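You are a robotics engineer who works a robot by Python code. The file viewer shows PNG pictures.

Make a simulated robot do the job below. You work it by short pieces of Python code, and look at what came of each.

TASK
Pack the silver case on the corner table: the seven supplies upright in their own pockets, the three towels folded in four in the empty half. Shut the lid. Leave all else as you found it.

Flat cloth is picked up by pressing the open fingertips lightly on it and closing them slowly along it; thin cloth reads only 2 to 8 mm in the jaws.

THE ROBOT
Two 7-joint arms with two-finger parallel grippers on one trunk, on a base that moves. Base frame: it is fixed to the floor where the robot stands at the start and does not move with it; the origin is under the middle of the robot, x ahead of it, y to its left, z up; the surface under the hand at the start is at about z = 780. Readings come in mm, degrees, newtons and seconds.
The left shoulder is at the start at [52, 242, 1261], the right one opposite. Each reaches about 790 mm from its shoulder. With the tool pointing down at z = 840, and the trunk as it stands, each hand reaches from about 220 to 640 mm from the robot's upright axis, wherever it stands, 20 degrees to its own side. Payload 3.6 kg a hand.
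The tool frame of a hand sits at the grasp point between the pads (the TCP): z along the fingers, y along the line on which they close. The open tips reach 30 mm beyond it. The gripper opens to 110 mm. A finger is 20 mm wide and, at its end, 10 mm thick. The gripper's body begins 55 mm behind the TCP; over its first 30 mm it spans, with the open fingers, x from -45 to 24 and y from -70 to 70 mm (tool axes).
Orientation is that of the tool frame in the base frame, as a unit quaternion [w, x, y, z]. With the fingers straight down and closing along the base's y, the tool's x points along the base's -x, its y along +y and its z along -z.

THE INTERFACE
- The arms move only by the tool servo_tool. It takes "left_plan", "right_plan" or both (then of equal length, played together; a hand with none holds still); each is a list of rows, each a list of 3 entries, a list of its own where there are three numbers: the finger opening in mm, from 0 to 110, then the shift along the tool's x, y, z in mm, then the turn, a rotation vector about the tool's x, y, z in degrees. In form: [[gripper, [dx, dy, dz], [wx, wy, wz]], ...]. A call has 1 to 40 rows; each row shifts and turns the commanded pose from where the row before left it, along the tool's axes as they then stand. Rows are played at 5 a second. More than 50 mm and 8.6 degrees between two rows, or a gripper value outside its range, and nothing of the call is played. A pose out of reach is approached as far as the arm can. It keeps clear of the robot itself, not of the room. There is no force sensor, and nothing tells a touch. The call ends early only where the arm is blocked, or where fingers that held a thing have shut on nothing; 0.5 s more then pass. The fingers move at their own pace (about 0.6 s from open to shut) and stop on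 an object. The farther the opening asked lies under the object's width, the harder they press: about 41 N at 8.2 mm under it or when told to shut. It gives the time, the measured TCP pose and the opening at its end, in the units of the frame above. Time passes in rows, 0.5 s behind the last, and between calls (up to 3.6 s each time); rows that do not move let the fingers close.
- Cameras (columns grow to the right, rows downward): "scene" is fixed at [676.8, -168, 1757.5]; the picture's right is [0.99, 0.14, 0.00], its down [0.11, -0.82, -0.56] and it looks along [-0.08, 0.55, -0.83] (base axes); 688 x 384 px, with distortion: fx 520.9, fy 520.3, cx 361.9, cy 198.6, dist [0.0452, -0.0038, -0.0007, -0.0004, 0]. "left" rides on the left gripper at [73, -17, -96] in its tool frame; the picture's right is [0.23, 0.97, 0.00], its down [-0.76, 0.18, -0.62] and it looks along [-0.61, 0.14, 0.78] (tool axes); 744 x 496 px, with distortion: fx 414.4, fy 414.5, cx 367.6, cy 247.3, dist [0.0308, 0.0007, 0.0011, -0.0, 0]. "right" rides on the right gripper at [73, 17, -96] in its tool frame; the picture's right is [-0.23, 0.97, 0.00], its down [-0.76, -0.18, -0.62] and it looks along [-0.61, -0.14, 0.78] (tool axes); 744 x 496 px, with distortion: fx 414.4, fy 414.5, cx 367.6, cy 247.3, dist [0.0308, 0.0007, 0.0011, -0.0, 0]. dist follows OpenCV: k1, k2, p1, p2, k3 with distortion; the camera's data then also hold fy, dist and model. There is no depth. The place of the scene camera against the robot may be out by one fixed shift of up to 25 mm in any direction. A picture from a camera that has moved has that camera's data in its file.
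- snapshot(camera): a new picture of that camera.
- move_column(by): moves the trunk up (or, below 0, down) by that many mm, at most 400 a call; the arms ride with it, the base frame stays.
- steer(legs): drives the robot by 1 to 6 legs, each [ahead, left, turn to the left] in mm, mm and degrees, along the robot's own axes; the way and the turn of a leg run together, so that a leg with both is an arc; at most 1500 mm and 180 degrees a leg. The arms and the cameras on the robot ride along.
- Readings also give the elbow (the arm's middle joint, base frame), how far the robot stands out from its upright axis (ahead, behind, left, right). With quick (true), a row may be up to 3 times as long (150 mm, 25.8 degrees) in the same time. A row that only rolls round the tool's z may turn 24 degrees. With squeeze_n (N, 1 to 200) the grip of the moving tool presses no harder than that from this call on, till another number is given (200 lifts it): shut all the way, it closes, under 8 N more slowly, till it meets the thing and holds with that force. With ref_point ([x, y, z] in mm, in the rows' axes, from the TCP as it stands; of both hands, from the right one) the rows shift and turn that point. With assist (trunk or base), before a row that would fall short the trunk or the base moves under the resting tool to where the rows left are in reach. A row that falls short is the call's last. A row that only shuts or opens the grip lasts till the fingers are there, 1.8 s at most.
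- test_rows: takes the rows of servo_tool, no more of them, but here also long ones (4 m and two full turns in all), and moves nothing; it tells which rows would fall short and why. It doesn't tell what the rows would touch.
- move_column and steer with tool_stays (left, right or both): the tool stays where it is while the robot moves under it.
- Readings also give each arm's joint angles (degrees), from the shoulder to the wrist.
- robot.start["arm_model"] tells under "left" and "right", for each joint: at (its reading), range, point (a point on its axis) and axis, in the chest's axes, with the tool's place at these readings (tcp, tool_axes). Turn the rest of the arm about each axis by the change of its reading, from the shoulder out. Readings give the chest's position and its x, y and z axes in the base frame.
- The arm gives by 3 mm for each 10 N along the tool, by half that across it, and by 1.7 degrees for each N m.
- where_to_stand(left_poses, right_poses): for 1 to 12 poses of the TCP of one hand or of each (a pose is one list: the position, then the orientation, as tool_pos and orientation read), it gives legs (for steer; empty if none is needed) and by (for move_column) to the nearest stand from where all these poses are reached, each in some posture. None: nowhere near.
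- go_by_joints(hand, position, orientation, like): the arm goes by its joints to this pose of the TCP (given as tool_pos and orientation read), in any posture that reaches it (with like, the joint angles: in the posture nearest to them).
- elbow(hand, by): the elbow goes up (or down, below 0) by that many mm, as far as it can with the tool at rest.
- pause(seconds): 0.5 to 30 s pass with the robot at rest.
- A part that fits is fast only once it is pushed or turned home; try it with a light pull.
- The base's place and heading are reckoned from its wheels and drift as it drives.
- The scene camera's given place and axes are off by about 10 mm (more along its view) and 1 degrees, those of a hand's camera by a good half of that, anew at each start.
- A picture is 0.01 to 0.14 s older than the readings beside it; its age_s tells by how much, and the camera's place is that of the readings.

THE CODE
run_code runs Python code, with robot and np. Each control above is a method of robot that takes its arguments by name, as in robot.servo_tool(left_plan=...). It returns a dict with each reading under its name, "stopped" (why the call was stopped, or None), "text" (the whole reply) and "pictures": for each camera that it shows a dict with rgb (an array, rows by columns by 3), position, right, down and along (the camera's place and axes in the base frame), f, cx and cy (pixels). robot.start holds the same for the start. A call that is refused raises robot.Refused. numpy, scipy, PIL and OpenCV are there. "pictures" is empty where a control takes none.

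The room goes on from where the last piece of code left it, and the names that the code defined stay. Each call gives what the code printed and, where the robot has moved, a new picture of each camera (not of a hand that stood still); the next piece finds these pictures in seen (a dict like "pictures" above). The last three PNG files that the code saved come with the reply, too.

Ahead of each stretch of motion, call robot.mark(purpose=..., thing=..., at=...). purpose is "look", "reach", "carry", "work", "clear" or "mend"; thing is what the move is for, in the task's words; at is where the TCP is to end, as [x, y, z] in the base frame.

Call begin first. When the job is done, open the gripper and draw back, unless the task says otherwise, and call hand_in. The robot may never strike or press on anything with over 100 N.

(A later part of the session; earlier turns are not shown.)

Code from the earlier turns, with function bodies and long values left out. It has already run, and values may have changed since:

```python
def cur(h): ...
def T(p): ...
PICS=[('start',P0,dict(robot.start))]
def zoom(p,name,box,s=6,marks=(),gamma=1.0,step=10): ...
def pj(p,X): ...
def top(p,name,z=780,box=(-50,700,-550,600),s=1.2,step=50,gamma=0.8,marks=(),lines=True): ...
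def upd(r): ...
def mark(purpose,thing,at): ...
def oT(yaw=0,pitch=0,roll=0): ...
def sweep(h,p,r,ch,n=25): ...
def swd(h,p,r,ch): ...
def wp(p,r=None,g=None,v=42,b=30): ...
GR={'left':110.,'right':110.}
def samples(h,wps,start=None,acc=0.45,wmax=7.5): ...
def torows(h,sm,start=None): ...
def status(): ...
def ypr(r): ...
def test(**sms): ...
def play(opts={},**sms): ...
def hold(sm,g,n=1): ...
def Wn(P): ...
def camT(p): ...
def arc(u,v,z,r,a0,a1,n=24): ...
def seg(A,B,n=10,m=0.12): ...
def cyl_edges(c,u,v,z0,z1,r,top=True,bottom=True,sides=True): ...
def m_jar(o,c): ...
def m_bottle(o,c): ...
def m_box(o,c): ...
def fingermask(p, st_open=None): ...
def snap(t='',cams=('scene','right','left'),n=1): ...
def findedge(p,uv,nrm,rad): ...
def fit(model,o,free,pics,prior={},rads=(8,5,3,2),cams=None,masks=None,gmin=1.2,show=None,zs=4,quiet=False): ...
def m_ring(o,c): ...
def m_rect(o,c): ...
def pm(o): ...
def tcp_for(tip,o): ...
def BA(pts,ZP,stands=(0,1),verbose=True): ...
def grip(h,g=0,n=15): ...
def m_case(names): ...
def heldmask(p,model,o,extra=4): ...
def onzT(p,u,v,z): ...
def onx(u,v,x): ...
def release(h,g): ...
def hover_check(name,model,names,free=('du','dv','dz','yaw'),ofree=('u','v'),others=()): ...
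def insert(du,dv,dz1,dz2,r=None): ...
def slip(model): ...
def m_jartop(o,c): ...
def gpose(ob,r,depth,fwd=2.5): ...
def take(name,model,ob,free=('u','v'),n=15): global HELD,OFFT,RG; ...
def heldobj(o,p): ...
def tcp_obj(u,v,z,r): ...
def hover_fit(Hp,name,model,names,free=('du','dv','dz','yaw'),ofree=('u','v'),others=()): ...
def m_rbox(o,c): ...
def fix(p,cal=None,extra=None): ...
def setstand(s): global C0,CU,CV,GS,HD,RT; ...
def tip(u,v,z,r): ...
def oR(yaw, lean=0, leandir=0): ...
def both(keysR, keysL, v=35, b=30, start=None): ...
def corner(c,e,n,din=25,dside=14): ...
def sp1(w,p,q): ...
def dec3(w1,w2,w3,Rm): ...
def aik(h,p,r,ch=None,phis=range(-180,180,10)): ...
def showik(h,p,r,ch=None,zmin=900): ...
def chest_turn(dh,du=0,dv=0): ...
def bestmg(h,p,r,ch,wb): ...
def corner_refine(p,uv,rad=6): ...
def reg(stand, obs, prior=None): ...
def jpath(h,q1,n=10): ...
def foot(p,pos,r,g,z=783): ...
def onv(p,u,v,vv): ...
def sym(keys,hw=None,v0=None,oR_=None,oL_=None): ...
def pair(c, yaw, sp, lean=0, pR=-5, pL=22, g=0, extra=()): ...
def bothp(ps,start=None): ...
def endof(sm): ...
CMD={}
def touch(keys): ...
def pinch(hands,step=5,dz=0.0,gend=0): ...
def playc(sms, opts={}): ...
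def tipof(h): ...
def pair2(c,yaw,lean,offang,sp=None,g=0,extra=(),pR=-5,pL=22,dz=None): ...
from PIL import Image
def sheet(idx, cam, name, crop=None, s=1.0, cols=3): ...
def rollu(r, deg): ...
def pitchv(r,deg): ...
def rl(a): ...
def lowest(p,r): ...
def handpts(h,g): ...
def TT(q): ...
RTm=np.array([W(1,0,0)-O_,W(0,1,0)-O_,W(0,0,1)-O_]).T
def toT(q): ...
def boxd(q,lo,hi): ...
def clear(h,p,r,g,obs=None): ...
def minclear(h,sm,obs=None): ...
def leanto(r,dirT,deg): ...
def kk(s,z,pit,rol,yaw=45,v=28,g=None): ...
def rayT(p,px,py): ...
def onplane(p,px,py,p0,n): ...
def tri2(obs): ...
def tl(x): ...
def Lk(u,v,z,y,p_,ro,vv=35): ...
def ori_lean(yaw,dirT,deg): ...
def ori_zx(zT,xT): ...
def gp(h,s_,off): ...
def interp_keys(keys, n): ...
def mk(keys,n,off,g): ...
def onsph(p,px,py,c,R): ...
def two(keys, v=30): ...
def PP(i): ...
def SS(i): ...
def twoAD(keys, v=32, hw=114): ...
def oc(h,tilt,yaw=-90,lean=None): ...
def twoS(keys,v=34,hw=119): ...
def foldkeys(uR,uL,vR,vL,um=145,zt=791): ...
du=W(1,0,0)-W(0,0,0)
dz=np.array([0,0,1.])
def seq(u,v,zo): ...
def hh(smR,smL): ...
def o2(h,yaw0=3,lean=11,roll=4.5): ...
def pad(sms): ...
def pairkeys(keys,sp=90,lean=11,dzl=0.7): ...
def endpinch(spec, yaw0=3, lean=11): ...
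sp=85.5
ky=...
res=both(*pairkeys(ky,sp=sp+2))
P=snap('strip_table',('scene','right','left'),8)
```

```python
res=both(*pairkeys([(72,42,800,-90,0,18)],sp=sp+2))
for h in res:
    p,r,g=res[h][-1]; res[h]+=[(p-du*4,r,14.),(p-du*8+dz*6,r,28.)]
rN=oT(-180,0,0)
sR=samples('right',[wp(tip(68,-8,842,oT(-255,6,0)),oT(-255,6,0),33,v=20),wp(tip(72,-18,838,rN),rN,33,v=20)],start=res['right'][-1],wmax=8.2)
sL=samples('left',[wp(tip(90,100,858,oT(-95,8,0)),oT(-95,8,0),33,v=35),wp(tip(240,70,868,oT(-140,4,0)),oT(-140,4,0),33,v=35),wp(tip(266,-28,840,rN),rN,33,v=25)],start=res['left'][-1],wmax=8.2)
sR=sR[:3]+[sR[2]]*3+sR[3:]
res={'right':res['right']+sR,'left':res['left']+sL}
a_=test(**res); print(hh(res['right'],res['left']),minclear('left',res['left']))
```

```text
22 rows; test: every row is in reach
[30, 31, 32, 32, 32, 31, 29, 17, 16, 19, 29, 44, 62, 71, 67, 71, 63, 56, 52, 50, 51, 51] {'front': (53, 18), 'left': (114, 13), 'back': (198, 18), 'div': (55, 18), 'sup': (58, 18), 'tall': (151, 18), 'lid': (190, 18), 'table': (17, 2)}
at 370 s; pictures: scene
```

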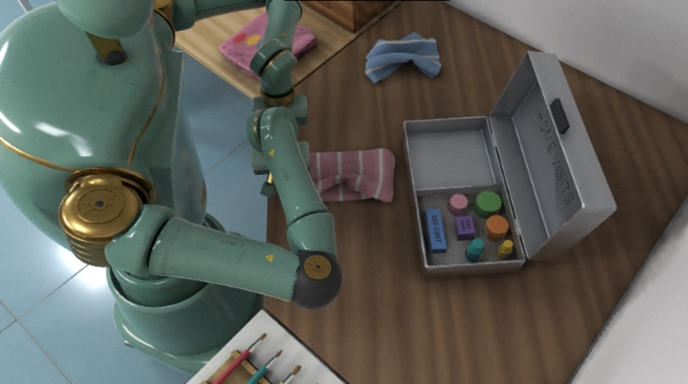

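```python
import inspect
status()
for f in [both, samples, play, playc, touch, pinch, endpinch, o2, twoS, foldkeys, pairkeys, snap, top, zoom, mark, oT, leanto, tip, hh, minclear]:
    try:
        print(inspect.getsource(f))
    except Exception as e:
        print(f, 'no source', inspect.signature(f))
print(GR)
```

```text
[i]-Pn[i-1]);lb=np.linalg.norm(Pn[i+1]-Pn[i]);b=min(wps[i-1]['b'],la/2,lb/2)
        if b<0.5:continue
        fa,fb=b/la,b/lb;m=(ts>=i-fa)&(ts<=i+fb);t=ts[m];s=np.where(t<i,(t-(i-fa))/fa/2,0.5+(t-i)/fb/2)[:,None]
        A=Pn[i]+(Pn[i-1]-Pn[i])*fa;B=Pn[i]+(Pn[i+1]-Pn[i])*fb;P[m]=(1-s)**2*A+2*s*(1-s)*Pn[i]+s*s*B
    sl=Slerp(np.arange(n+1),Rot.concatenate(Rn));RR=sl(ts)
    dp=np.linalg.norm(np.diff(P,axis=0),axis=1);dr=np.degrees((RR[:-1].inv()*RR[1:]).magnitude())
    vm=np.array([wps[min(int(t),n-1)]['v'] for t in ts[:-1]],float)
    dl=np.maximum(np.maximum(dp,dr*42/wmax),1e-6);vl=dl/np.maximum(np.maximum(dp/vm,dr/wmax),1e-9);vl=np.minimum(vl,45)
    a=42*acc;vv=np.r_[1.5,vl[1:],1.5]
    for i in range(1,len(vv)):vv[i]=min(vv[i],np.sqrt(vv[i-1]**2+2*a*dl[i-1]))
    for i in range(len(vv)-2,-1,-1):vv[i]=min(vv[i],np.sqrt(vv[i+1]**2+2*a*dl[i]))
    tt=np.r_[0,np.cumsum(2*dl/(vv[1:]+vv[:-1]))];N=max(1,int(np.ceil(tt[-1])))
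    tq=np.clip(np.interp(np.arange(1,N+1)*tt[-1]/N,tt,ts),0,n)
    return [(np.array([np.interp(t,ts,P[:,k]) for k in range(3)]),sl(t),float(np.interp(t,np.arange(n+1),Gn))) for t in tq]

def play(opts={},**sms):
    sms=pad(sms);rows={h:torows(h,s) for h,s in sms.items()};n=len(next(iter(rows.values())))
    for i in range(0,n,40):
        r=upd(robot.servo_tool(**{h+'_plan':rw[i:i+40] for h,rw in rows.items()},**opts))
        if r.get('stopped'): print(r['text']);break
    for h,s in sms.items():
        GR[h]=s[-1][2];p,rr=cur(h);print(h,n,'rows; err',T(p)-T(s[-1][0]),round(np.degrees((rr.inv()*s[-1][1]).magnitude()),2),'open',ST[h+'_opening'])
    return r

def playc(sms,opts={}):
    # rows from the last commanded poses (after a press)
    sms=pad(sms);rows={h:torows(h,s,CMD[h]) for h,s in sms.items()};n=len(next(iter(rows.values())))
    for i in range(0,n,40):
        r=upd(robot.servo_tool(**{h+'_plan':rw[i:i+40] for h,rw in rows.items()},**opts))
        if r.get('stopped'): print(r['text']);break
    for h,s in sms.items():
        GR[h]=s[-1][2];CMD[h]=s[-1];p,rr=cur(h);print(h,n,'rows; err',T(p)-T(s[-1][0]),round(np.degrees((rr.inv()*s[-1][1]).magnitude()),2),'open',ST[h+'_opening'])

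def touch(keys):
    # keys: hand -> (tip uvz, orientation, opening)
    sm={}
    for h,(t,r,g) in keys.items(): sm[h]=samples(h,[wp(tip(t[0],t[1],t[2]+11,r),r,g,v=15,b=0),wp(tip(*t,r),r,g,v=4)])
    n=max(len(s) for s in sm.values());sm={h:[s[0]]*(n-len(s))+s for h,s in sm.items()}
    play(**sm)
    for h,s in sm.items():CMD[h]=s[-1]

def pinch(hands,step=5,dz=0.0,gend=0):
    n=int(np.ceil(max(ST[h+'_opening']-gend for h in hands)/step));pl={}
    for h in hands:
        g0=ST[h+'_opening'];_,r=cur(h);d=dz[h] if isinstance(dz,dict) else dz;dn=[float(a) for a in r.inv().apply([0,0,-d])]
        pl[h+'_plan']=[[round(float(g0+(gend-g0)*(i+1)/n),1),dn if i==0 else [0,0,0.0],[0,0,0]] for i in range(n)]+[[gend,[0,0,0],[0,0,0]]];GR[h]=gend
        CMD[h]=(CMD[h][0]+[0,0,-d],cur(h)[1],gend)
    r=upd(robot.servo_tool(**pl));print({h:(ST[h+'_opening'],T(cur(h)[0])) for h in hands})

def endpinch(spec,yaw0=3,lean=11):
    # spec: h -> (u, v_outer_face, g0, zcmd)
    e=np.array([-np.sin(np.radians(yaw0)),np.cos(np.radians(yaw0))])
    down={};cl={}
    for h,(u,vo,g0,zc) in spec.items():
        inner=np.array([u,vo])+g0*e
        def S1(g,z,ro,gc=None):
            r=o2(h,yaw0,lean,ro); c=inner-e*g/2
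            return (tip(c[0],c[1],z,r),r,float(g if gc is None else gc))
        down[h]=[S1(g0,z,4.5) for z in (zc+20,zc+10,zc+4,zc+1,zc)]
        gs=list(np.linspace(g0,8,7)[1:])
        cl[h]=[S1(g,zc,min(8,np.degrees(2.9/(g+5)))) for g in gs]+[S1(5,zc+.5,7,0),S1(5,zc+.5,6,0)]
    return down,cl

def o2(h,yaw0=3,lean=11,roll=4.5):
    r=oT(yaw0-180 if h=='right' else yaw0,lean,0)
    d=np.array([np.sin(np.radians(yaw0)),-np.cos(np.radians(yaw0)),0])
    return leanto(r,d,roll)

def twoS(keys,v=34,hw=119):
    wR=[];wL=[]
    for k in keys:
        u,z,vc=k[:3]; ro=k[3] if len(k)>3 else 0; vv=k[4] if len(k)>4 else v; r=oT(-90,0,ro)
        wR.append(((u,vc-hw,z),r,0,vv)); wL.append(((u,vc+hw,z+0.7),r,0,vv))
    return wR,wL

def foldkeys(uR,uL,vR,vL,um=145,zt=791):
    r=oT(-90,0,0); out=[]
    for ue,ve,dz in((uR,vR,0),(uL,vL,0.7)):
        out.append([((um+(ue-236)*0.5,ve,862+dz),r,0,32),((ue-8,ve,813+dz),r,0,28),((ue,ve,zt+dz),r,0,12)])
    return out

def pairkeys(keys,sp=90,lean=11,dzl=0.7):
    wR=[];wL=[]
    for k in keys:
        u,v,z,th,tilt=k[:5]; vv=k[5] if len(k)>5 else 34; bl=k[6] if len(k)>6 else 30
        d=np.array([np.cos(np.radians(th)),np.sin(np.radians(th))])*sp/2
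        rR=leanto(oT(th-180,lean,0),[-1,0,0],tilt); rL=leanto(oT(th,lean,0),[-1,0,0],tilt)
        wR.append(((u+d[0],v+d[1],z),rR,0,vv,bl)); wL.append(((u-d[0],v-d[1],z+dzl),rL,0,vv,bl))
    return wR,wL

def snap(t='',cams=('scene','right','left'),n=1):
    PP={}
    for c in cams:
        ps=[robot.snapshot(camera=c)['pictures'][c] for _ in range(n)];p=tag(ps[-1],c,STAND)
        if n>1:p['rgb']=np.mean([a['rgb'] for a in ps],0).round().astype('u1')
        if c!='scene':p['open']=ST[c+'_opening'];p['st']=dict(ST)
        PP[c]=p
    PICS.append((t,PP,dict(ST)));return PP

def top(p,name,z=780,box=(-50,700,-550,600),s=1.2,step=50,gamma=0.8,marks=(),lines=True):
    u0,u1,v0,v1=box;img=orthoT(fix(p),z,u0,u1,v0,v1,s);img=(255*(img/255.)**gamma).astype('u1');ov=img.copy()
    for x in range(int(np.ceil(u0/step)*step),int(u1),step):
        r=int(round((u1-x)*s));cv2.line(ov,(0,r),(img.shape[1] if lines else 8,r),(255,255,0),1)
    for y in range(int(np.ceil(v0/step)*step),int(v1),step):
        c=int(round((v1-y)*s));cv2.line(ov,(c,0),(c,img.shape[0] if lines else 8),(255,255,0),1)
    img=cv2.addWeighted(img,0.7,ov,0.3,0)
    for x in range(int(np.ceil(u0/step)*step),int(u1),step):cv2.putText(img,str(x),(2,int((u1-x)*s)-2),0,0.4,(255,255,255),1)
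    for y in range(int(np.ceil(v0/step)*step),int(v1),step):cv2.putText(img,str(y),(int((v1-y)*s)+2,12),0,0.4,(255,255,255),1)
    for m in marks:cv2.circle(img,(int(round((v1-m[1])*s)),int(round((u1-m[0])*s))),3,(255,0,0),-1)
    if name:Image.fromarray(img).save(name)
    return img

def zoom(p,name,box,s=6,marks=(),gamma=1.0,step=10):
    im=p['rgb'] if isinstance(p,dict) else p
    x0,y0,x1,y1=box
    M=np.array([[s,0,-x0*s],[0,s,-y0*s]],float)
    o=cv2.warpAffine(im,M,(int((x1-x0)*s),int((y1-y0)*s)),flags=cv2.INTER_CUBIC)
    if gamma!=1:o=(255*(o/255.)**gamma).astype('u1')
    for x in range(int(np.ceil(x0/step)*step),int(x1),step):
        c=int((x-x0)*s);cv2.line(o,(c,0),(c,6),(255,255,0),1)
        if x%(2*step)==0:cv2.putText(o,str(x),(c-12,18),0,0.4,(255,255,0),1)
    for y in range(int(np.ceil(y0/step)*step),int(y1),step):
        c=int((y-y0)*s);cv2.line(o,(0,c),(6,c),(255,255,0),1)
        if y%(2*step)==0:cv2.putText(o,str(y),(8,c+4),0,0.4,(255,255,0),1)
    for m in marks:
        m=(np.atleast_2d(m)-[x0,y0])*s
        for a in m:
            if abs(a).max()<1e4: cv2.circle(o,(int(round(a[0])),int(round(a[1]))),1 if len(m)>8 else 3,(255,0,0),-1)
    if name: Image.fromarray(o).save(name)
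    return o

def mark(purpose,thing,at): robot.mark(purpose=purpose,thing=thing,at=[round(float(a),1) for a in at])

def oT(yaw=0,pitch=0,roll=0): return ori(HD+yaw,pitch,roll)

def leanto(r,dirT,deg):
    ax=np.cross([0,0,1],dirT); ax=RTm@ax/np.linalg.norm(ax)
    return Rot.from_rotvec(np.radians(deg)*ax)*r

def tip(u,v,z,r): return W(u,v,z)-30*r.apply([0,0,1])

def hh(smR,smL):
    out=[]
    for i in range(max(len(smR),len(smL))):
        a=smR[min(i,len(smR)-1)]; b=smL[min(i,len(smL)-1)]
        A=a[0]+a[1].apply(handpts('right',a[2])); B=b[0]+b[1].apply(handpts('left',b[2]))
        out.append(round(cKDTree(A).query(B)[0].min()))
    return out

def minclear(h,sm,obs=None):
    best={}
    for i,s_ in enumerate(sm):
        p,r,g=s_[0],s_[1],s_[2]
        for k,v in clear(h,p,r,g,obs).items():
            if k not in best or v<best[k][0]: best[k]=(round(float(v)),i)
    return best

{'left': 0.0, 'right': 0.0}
at 370 s; pictures: none, as the robot has not moved
```

```python
status()
P0=snap('resume')
for c in P0: Image.fromarray(P0[c]['rgb']).save(f'/tmp/{c}.png')
print({h:len(s) for h,s in res.items()})
for h,s in res.items():
    for a in s: print(h, np.round(T(a[0]+a[1].apply([0,0,30]))), round(a[2]))
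```

```text
right [ 59.2  -5.9 856.5] yaw/pitch/roll [90.1 11.3 -0.1] open 2.3 q [  90.   21.  -87.  129. -138.  104.  166.] elb [ 123. -324. 1018.]
left [ 58.7  90.8 854.9] yaw/pitch/roll [-90.1  11.1   0.1] open 2.3 q [  85.   39.  -82.  138.  109. -105.   38.] elb [  54.  416. 1010.]
chest [-198.5   -8.5 1096.2] t 370.4
{'right': 22, 'left': 19}
right [ 62.  -0. 821.] 0
right [ 69.  -1. 806.] 0
right [ 72.  -2. 800.] 0
right [ 68.  -2. 800.] 14
right [ 64.  -2. 806.] 28
right [ 64.  -2. 810.] 29
right [ 66.  -5. 822.] 30
right [ 68.  -8. 839.] 33
right [ 68.  -8. 839.] 33
right [ 68.  -8. 839.] 33
right [ 68.  -8. 839.] 33
right [ 68.  -9. 841.] 33
right [ 69. -10. 841.] 33
right [ 69. -11. 841.] 33
right [ 69. -12. 840.] 33
right [ 69. -13. 840.] 33
right [ 70. -14. 840.] 33
right [ 70. -15. 839.] 33
right [ 71. -16. 839.] 33
right [ 71. -17. 838.] 33
right [ 72. -18. 838.] 33
right [ 72. -18. 838.] 33
left [ 62.  85. 820.] 0
left [ 69.  86. 807.] 0
left [ 72.  86. 801.] 0
left [ 68.  86. 801.] 14
left [ 64.  86. 807.] 28
left [ 69.  88. 816.] 29
left [ 82.  95. 841.] 31
left [105.  96. 857.] 33
left [130.  92. 861.] 33
left [157.  86. 862.] 33
left [185.  81. 864.] 33
left [212.  76. 866.] 33
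left [234.  65. 866.] 33
left [244.  50. 862.] 33
left [250.  31. 857.] 33
left [256.  11. 851.] 33
left [261.  -9. 845.] 33
left [265. -23. 841.] 33
left [266. -28. 840.] 33
at 370 s; pictures: scene.png, right.png, left.png
```

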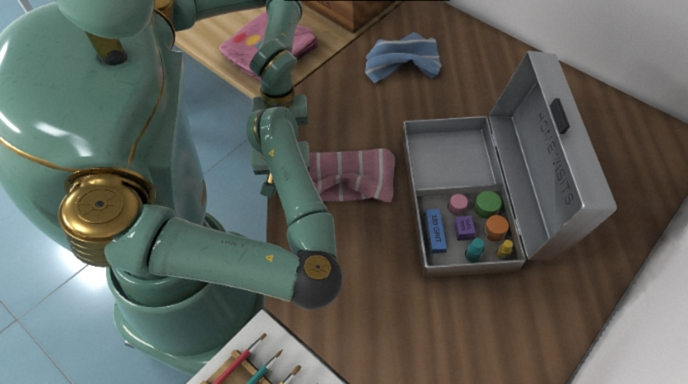

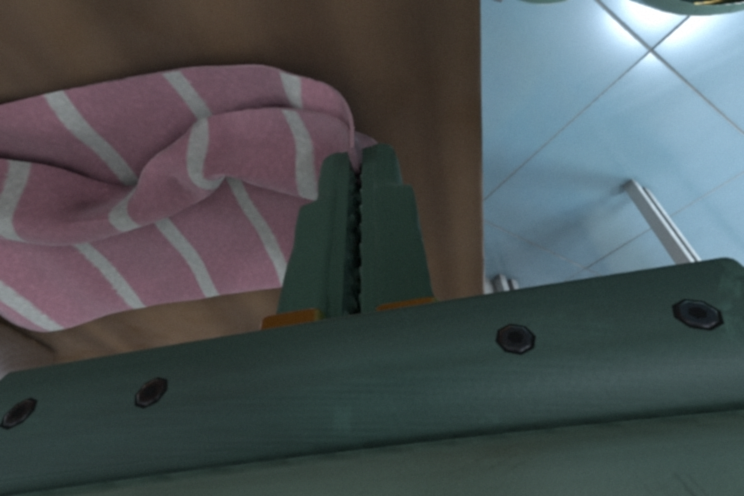

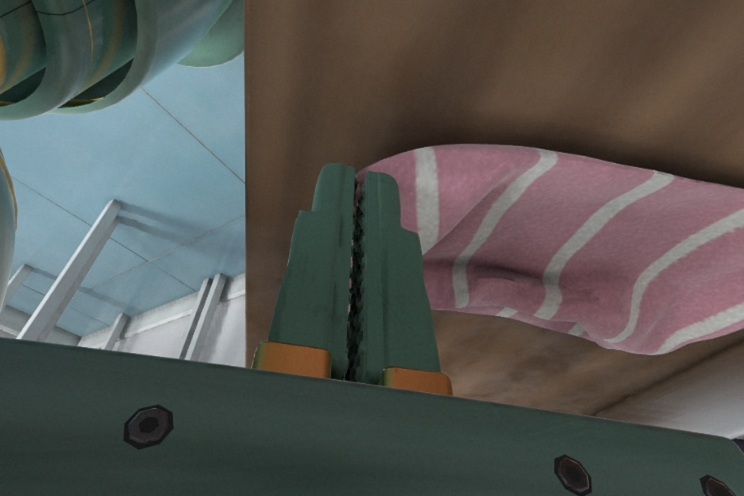

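```python
mark('mend','pink towel',tip(72,-18,838,res['right'][-1][1]))
r=play(**res)
status()
P0=snap('reopen',n=2)
for c in P0: Image.fromarray(P0[c]['rgb']).save(f'/tmp/{c}.png')
```

```text
right 22 rows; err [-0.   0.3 -0.3] 0.36 open 32.4
left 22 rows; err [-0.   0.9  1.8] 0.47 open 31.6
right [ 72.  -17.7 867.7] yaw/pitch/roll [-180.2    0.1    0.2] open 32.4 q [ 108.   15. -100.  123. -121.   96.   80.] elb [ 138. -294. 1108.]
left [266.  -27.1 871.8] yaw/pitch/roll [-179.6    0.1   -0.1] open 31.6 q [  85.   -1.  -67.   70.  112. -132.  -69.] elb [ 111.  211. 1003.]
chest [-198.4   -8.6 1096.1] t 375.9
at 376 s; pictures: scene, right, left, scene.png, right.png, left.png
```

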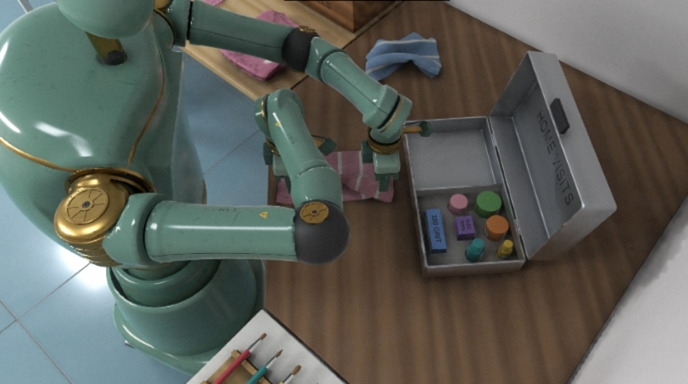

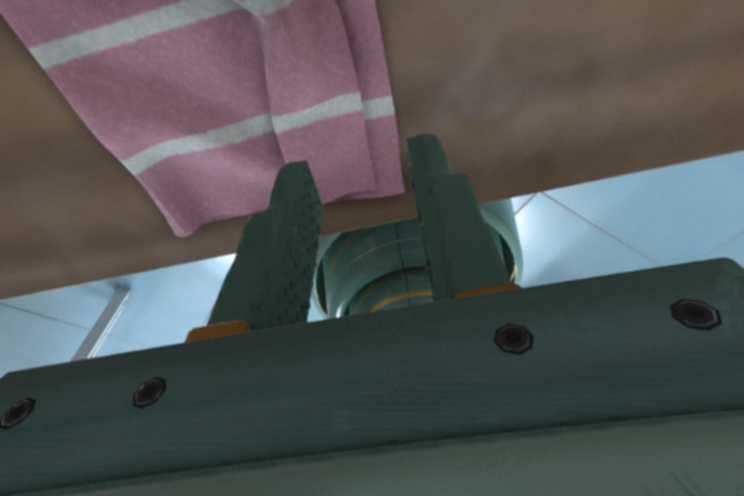

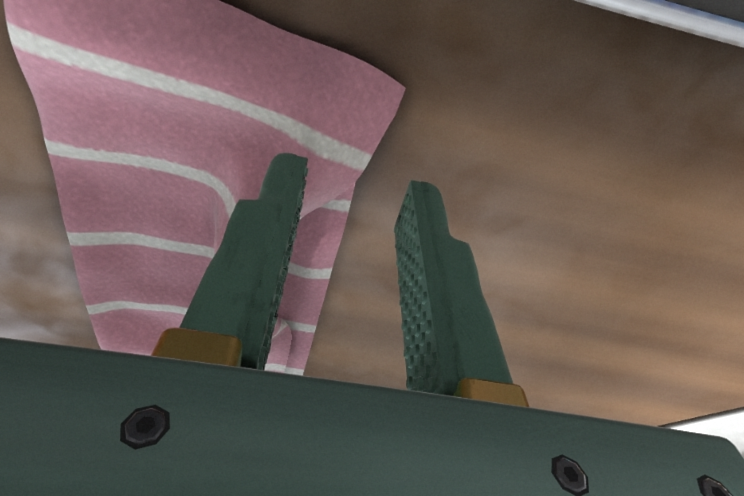

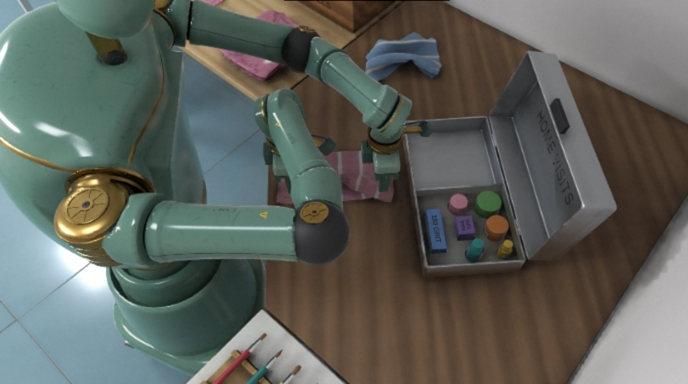

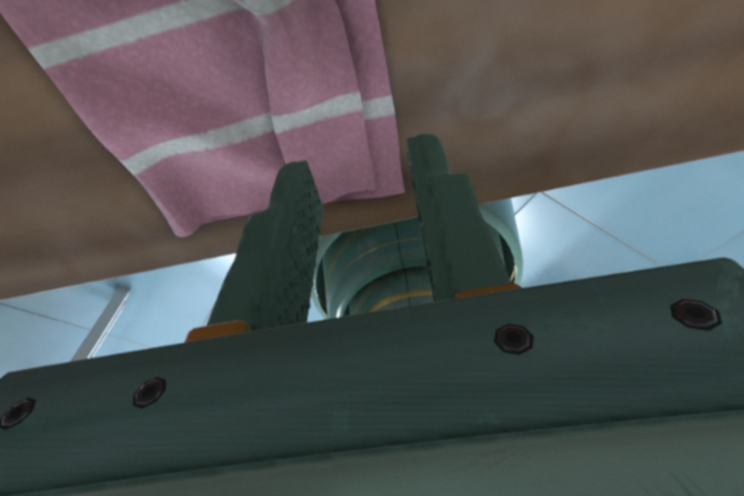

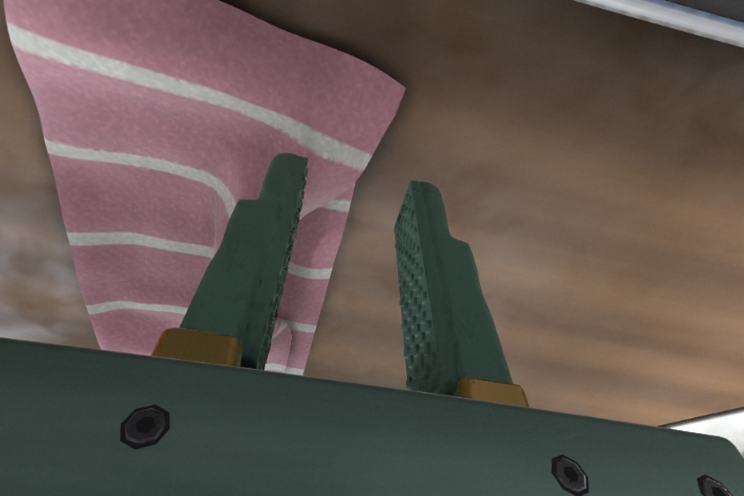

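```python
a=top(P0['right'],None,z=784,box=(0,200,-100,130),s=3.5,step=20)
b=top(P0['left'],None,z=786,box=(130,330,-100,130),s=3.5,step=20)
Image.fromarray(a).save('/tmp/a.png');Image.fromarray(b).save('/tmp/b.png')
zoom(P0['right'],'/tmp/c.png',(200,0,460,260),s=3.5,gamma=0.8)
for nm,px in dict(top=(374,191),low=(404,193),cr=(180,236),fl=(276,133),fl2=(283,160)).items(): print(nm,onzT(P0['right'],*px,784) if True else 0)
```

```text
top [ 32.6 -14.1 784. ]
low [ 27.9 -28.7 784. ]
cr [ 29.2  94.4 784. ]
fl [ 72.8  22.8 784. ]
fl2 [ 59.3  24.4 784. ]
at 376 s; pictures: a.png, b.png, c.png
```

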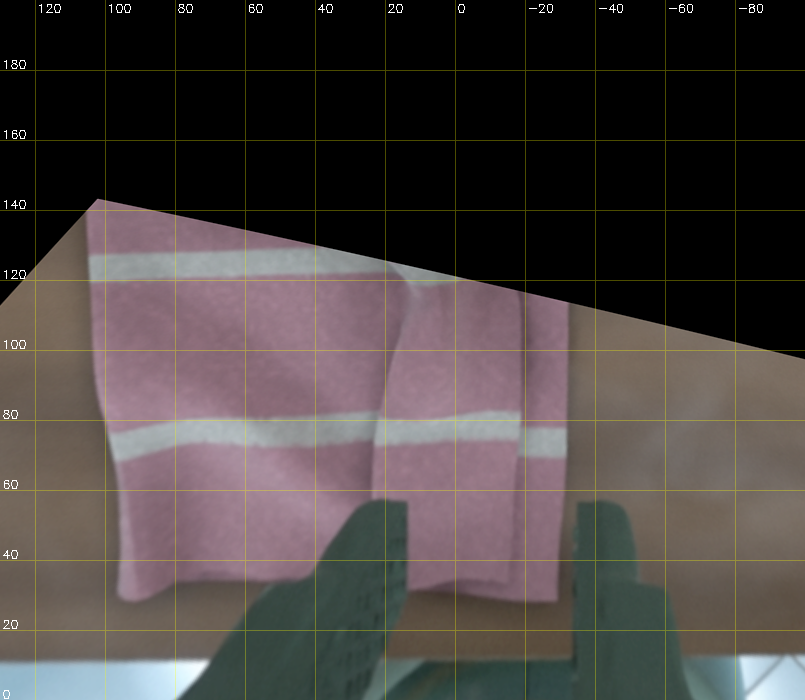

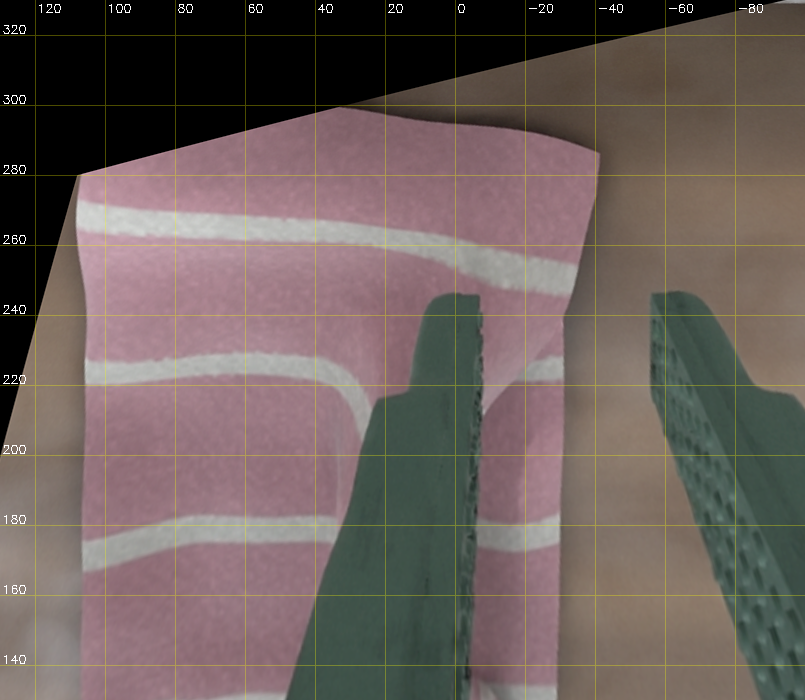

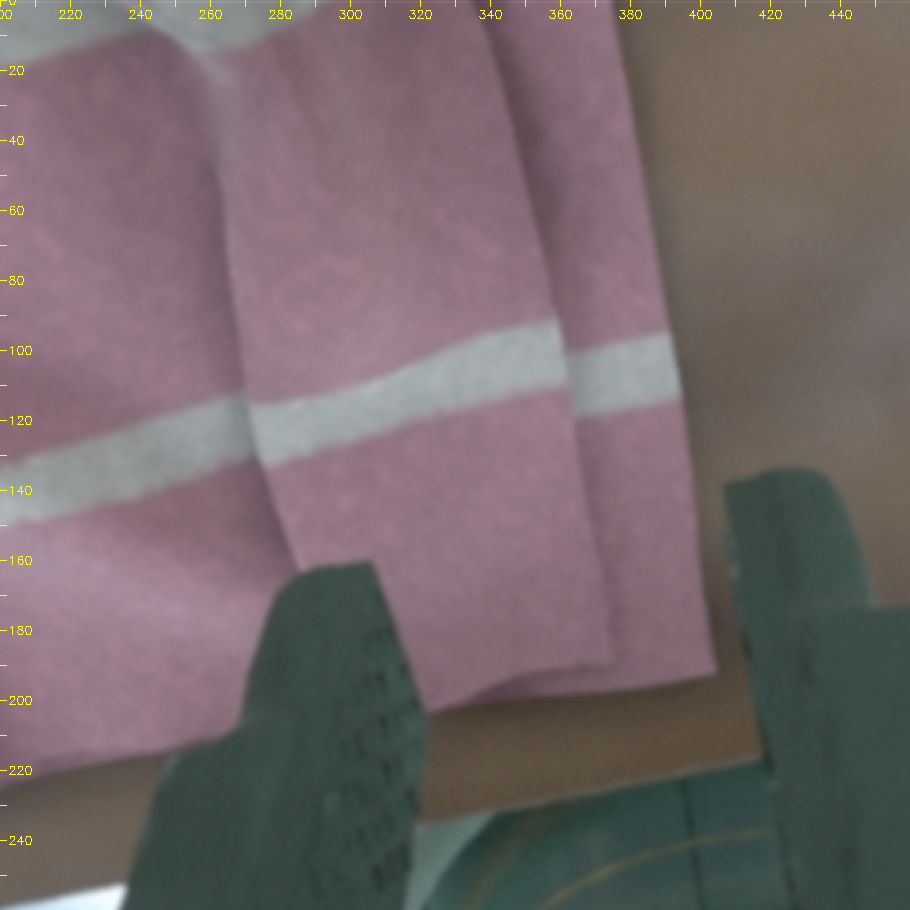

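```python
zoom(P0['scene'],'/tmp/a.png',(340,135,420,215),s=10)
zoom(P0['left'],'/tmp/b.png',(200,20,460,260),s=3.5,gamma=0.8)
print([ (i,p[0]) for i,p in enumerate(PICS)][-14:])
for z in (784,790,796,802): print(z,onzT(P0['left'],406,88,z),onzT(P0['scene'],392.5,202.5,z))
```

```text
[(125, 'pinch_end'), (126, 'lift_end'), (127, 'strip_hang'), (128, 'strip_hang'), (129, 'strip_hang'), (130, 'strip_shaken'), (131, 'strip_shaken'), (132, 'strip_in'), (133, 'strip_in'), (134, 'strip_half'), (135, 'strip_table'), (136, 'strip_table'), (137, 'resume'), (138, 'reopen')]
784 [285.6 -41.9 784. ] [283.3 -46.6 784. ]
790 [287.3 -41.  790. ] [282.6 -50.4 790. ]
796 [289. -40. 796.] [281.9 -54.1 796. ]
802 [290.6 -39.1 802. ] [281.2 -57.8 802. ]
at 376 s; pictures: a.png, b.png
```

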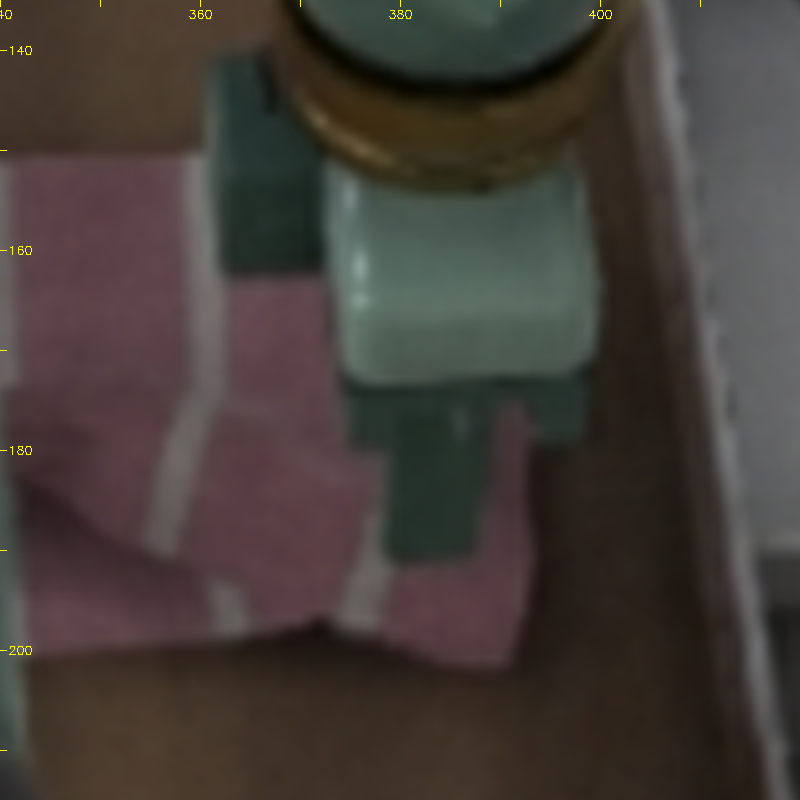

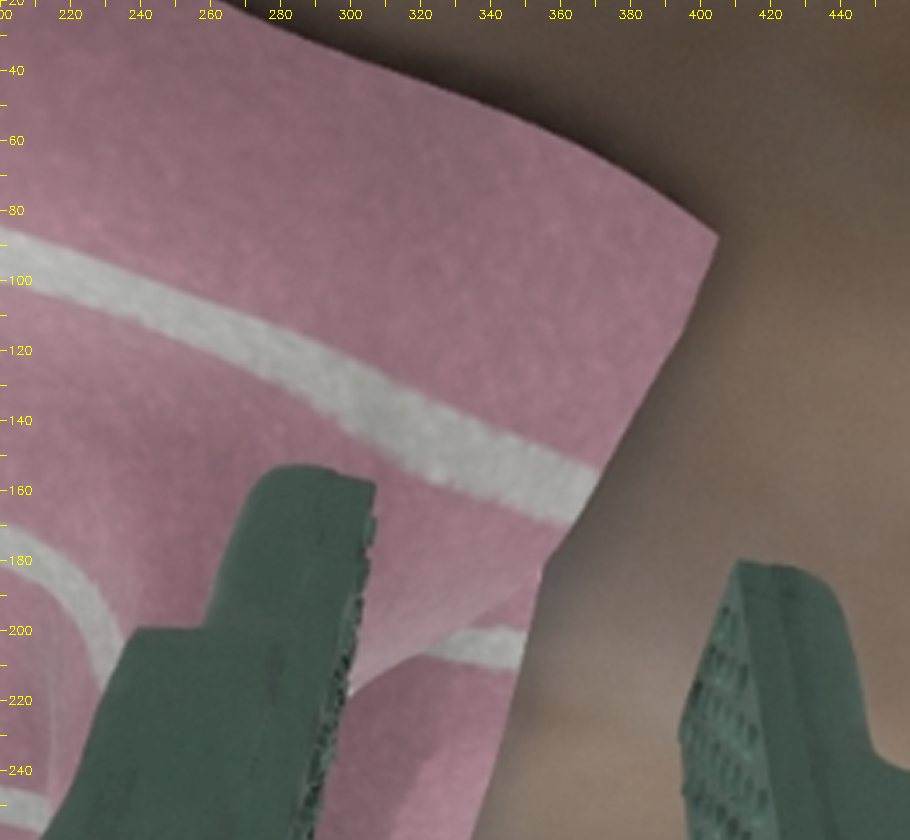

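```python
rR=oT(-180,0,0); rL=oT(-189,0,0)
kR=[((52,-16.5,797),rR,33,25,5),((49,-16.5,782.6),rR,33,5)]
kL=[((271,-38,798),rL,33,25,5),((271,-38,784.3),rL,33,5)]
sm=both(kR,kL)
r=test(**sm);print(r['text'][:200])
mark('reach','pink towel',tip(49,-16.5,782.6,rR))
play(**sm)
for h in sm: CMD[h]=sm[h][-1]
for h in sm: print(h,T(tipof(h)) if False else np.round(T(cur(h)[0]+cur(h)[1].apply([0,0,30])),1))
P1=snap('press_top',cams=('right','left'),n=2)
zoom(P1['right'],'/tmp/a.png',(200,20,500,260),s=3,gamma=0.8)
zoom(P1['left'],'/tmp/b.png',(200,20,500,260),s=3,gamma=0.8)
```

```text
7 rows; test: every row is in reach
every row is in reach
right 7 rows; err [0.1 0.2 1.6] 0.27 open 32.4
left 7 rows; err [0.3 0.1 1.3] 0.41 open 31.6
right [ 49.  -16.3 784.2]
left [271.4 -38.  785.6]
at 378 s; pictures: scene, right, left, a.png, b.png
```

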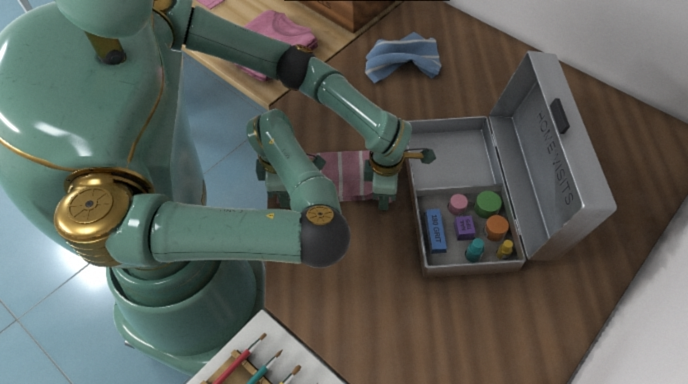

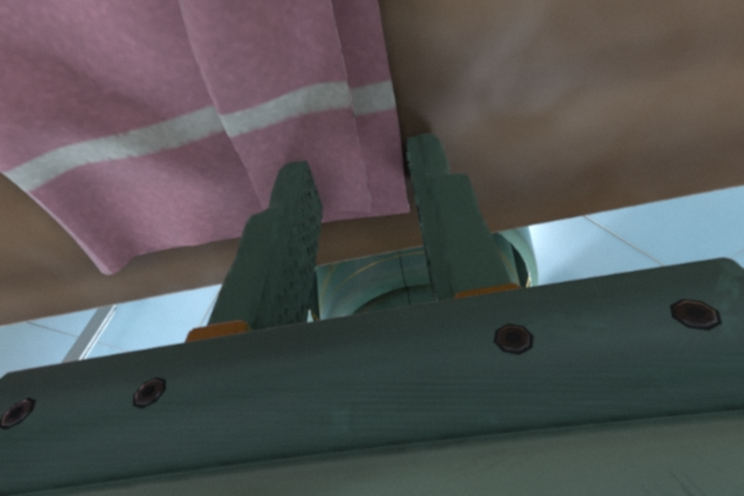

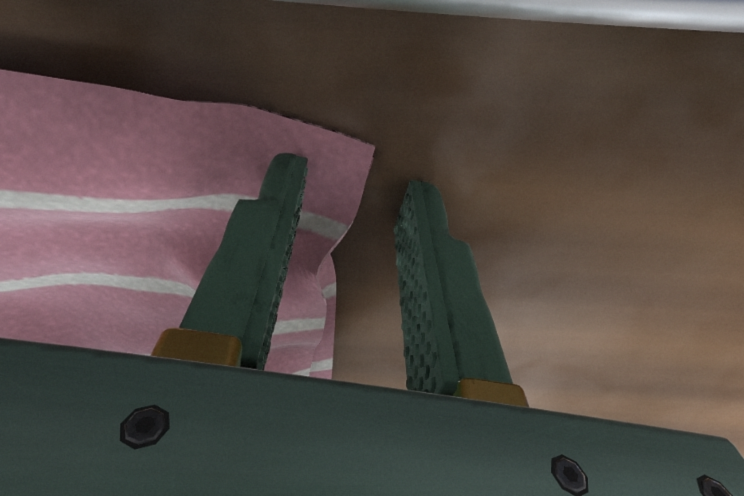

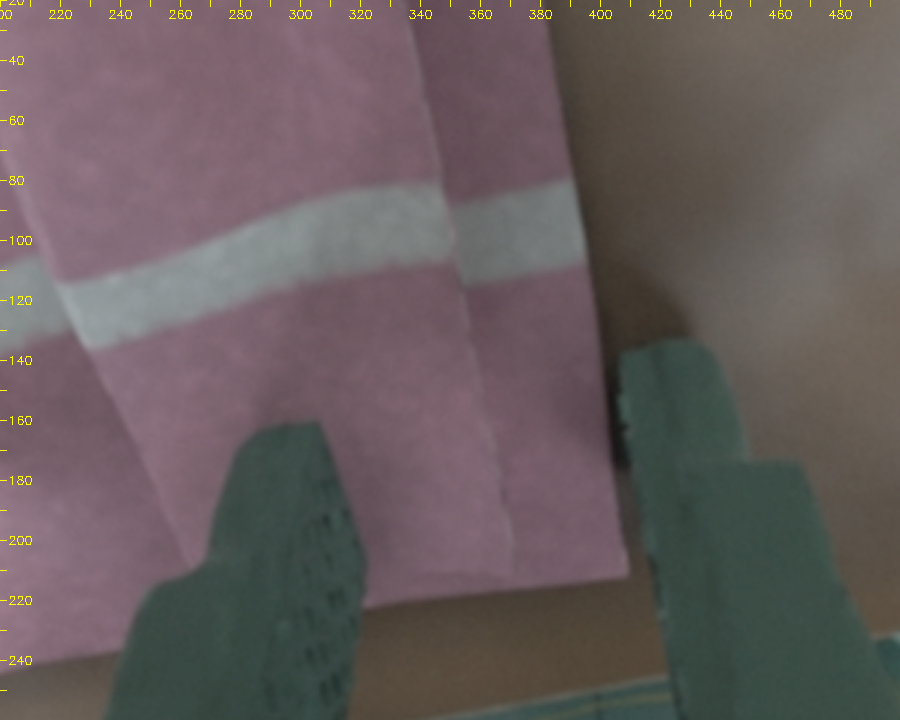

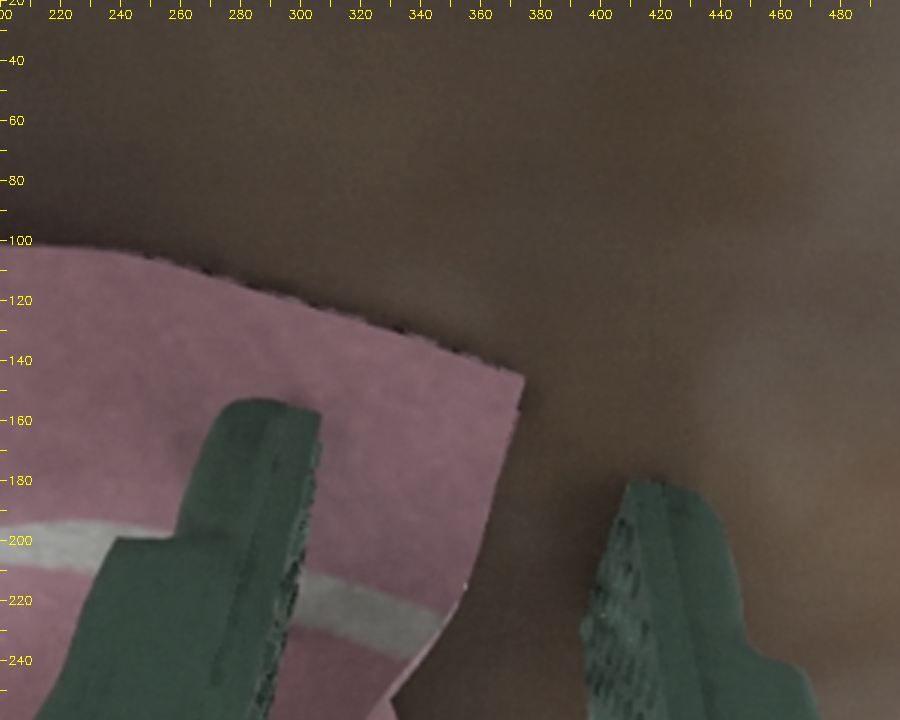

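```python
status()
print({h:np.round(T(CMD[h][0]+CMD[h][1].apply([0,0,30])),1) for h in CMD})
a=top(P1['right'],None,z=784,box=(10,110,-70,50),s=6,step=10)
b=top(P1['left'],None,z=785,box=(220,320,-80,40),s=6,step=10)
Image.fromarray(a).save('/tmp/a.png');Image.fromarray(b).save('/tmp/b.png')
```

```text
right [ 49.1 -16.3 814.2] yaw/pitch/roll [-180.2    0.1   -0. ] open 32.4 q [ 102.   13. -107.  124. -128.   92.   88.] elb [ 139. -282. 1075.]
left [271.3 -37.9 815.6] yaw/pitch/roll [-189.3   -0.2    0.1] open 31.6 q [  78.   -5.  -65.   64.   98. -125.  -88.] elb [ 97. 192. 971.]
chest [-199.1   -8.8 1097.2] t 377.6
{'right': array([ 49. , -16.5, 782.6]), 'left': array([271. , -38. , 784.3])}
at 378 s; pictures: a.png, b.png
```

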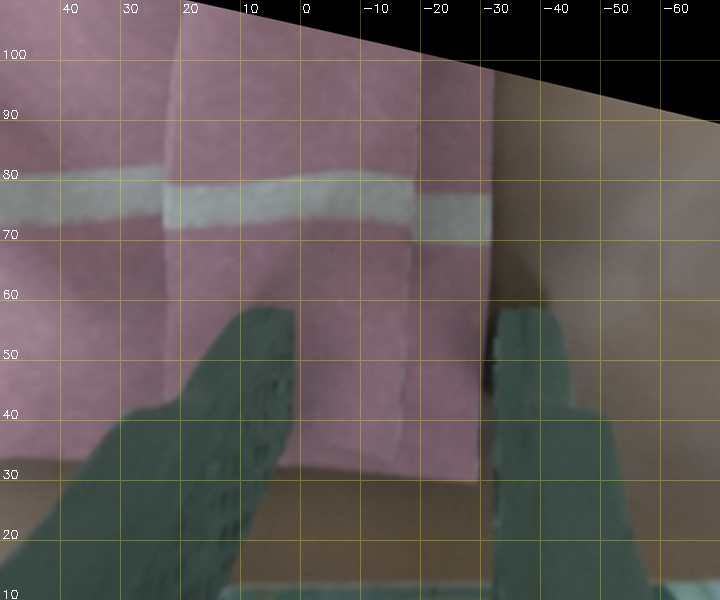

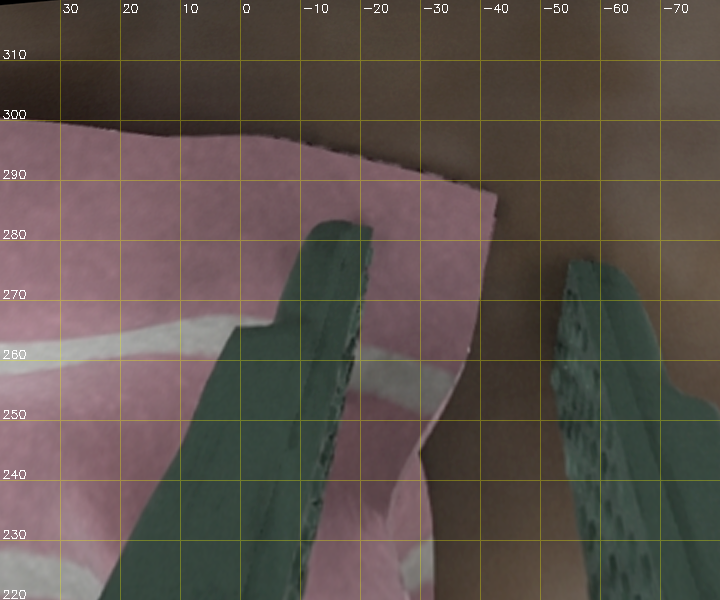

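```python
kR=[((49,-48.5,782.3),rR,33,7)]
kL=[((268.7,-53,783.8),rL,33,7)]
sm=both(kR,kL,start=CMD)
mark('work','pink towel',tip(49,-48.5,782.3,rR))
playc(sm)
for h in sm: print(h,np.round(T(cur(h)[0]+cur(h)[1].apply([0,0,30])),1))
P1=snap('slide_top',cams=('right','left'),n=2)
a=top(P1['right'],None,z=783,box=(10,110,-90,30),s=6,step=10)
b=top(P1['left'],None,z=784,box=(220,320,-90,30),s=6,step=10)
Image.fromarray(a).save('/tmp/a.png');Image.fromarray(b).save('/tmp/b.png')
```

```text
right 5 rows; err [-0.6  0.5  1.6] 0.36 open 32.8
left 5 rows; err [0.3 0.1 1.5] 0.31 open 31.6
right [ 48.4 -47.9 783.9]
left [269.1 -52.9 785.3]
at 379 s; pictures: scene, right, left, a.png, b.png
```

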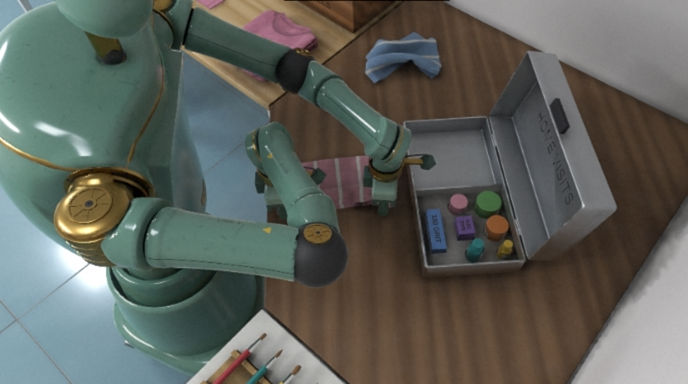

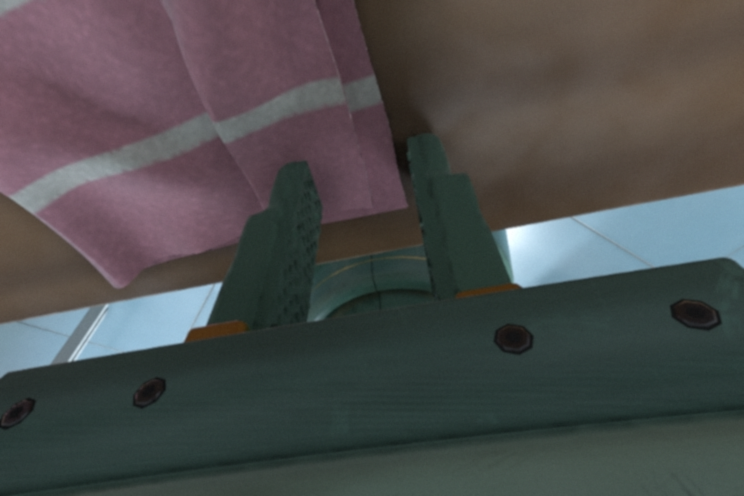

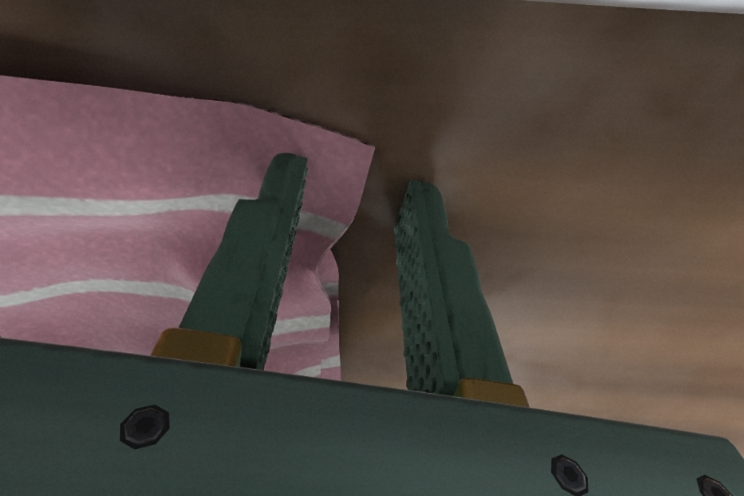

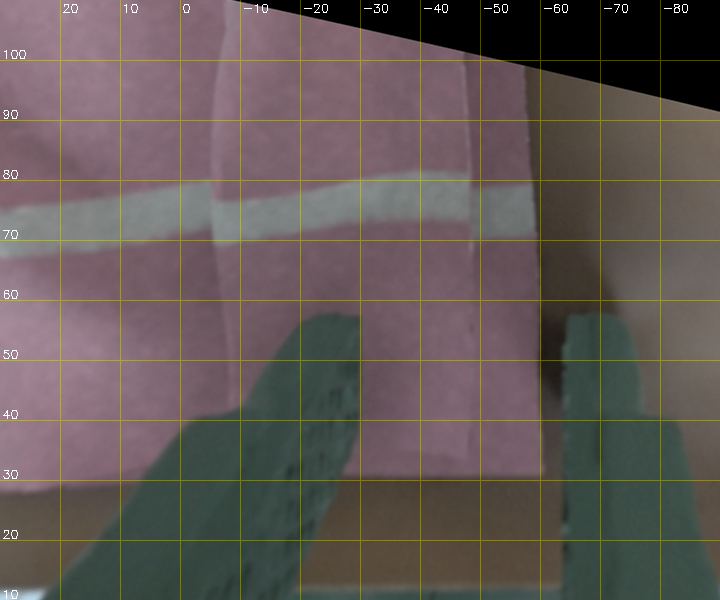

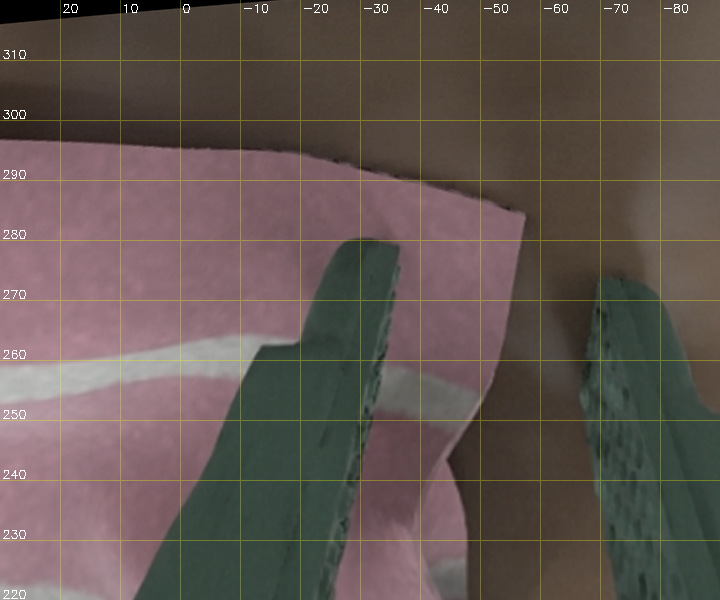

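```python
def rfS(h,inner,yaw,g,z,ro,gc=None,lean=0,side=+1):
    # ridge-free pinch pose; inner = (u,v) of the inner pad face; yaw = hand yaw in table axes; e points from outer to inner finger
    r0=oT(yaw,lean,0); y=RTm.T@r0.apply([0,1,0]); e=side*y[:2]/np.linalg.norm(y[:2])
    r=leanto(r0,[-e[0],-e[1],0],ro); c=np.array(inner)-e*g/2
    return (tip(c[0],c[1],z,r),r,float(g if gc is None else gc))
y=RTm.T@rL.apply([0,1,0]);print(y)
innerL=np.array([268.7,-53])+16.5*np.array([np.sin(np.radians(9)),np.cos(np.radians(9))])
print(innerL, T(rfS('left',innerL,-189,33,783.8,0,side=-1)[0]),T(CMD['left'][0]))
sm={'left':[rfS('left',innerL,-189,28,783.2,3,side=-1),rfS('left',innerL,-189,23,782.6,5.7,side=-1)]}
mark('work','pink towel',sm['left'][-1][0])
playc(sm)
for h in ('left','right'): print(h,np.round(T(cur(h)[0]+cur(h)[1].apply([0,0,30])),1))
P1=snap('farpinch1',cams=('left',),n=2)
zoom(P1['left'],'/tmp/b.png',(240,90,470,300),s=4,gamma=0.8)
```

```text
[-0.2 -1.   0. ]
[271.3 -36.7] [268.7 -53.  813.8] [268.7 -53.  813.8]
left 2 rows; err [-0.1 -0.8  1.9] 0.59 open 22.6
left [269.6 -49.1 784.5]
right [ 48.3 -48.2 783.9]
at 380 s; pictures: scene, left, b.png
```

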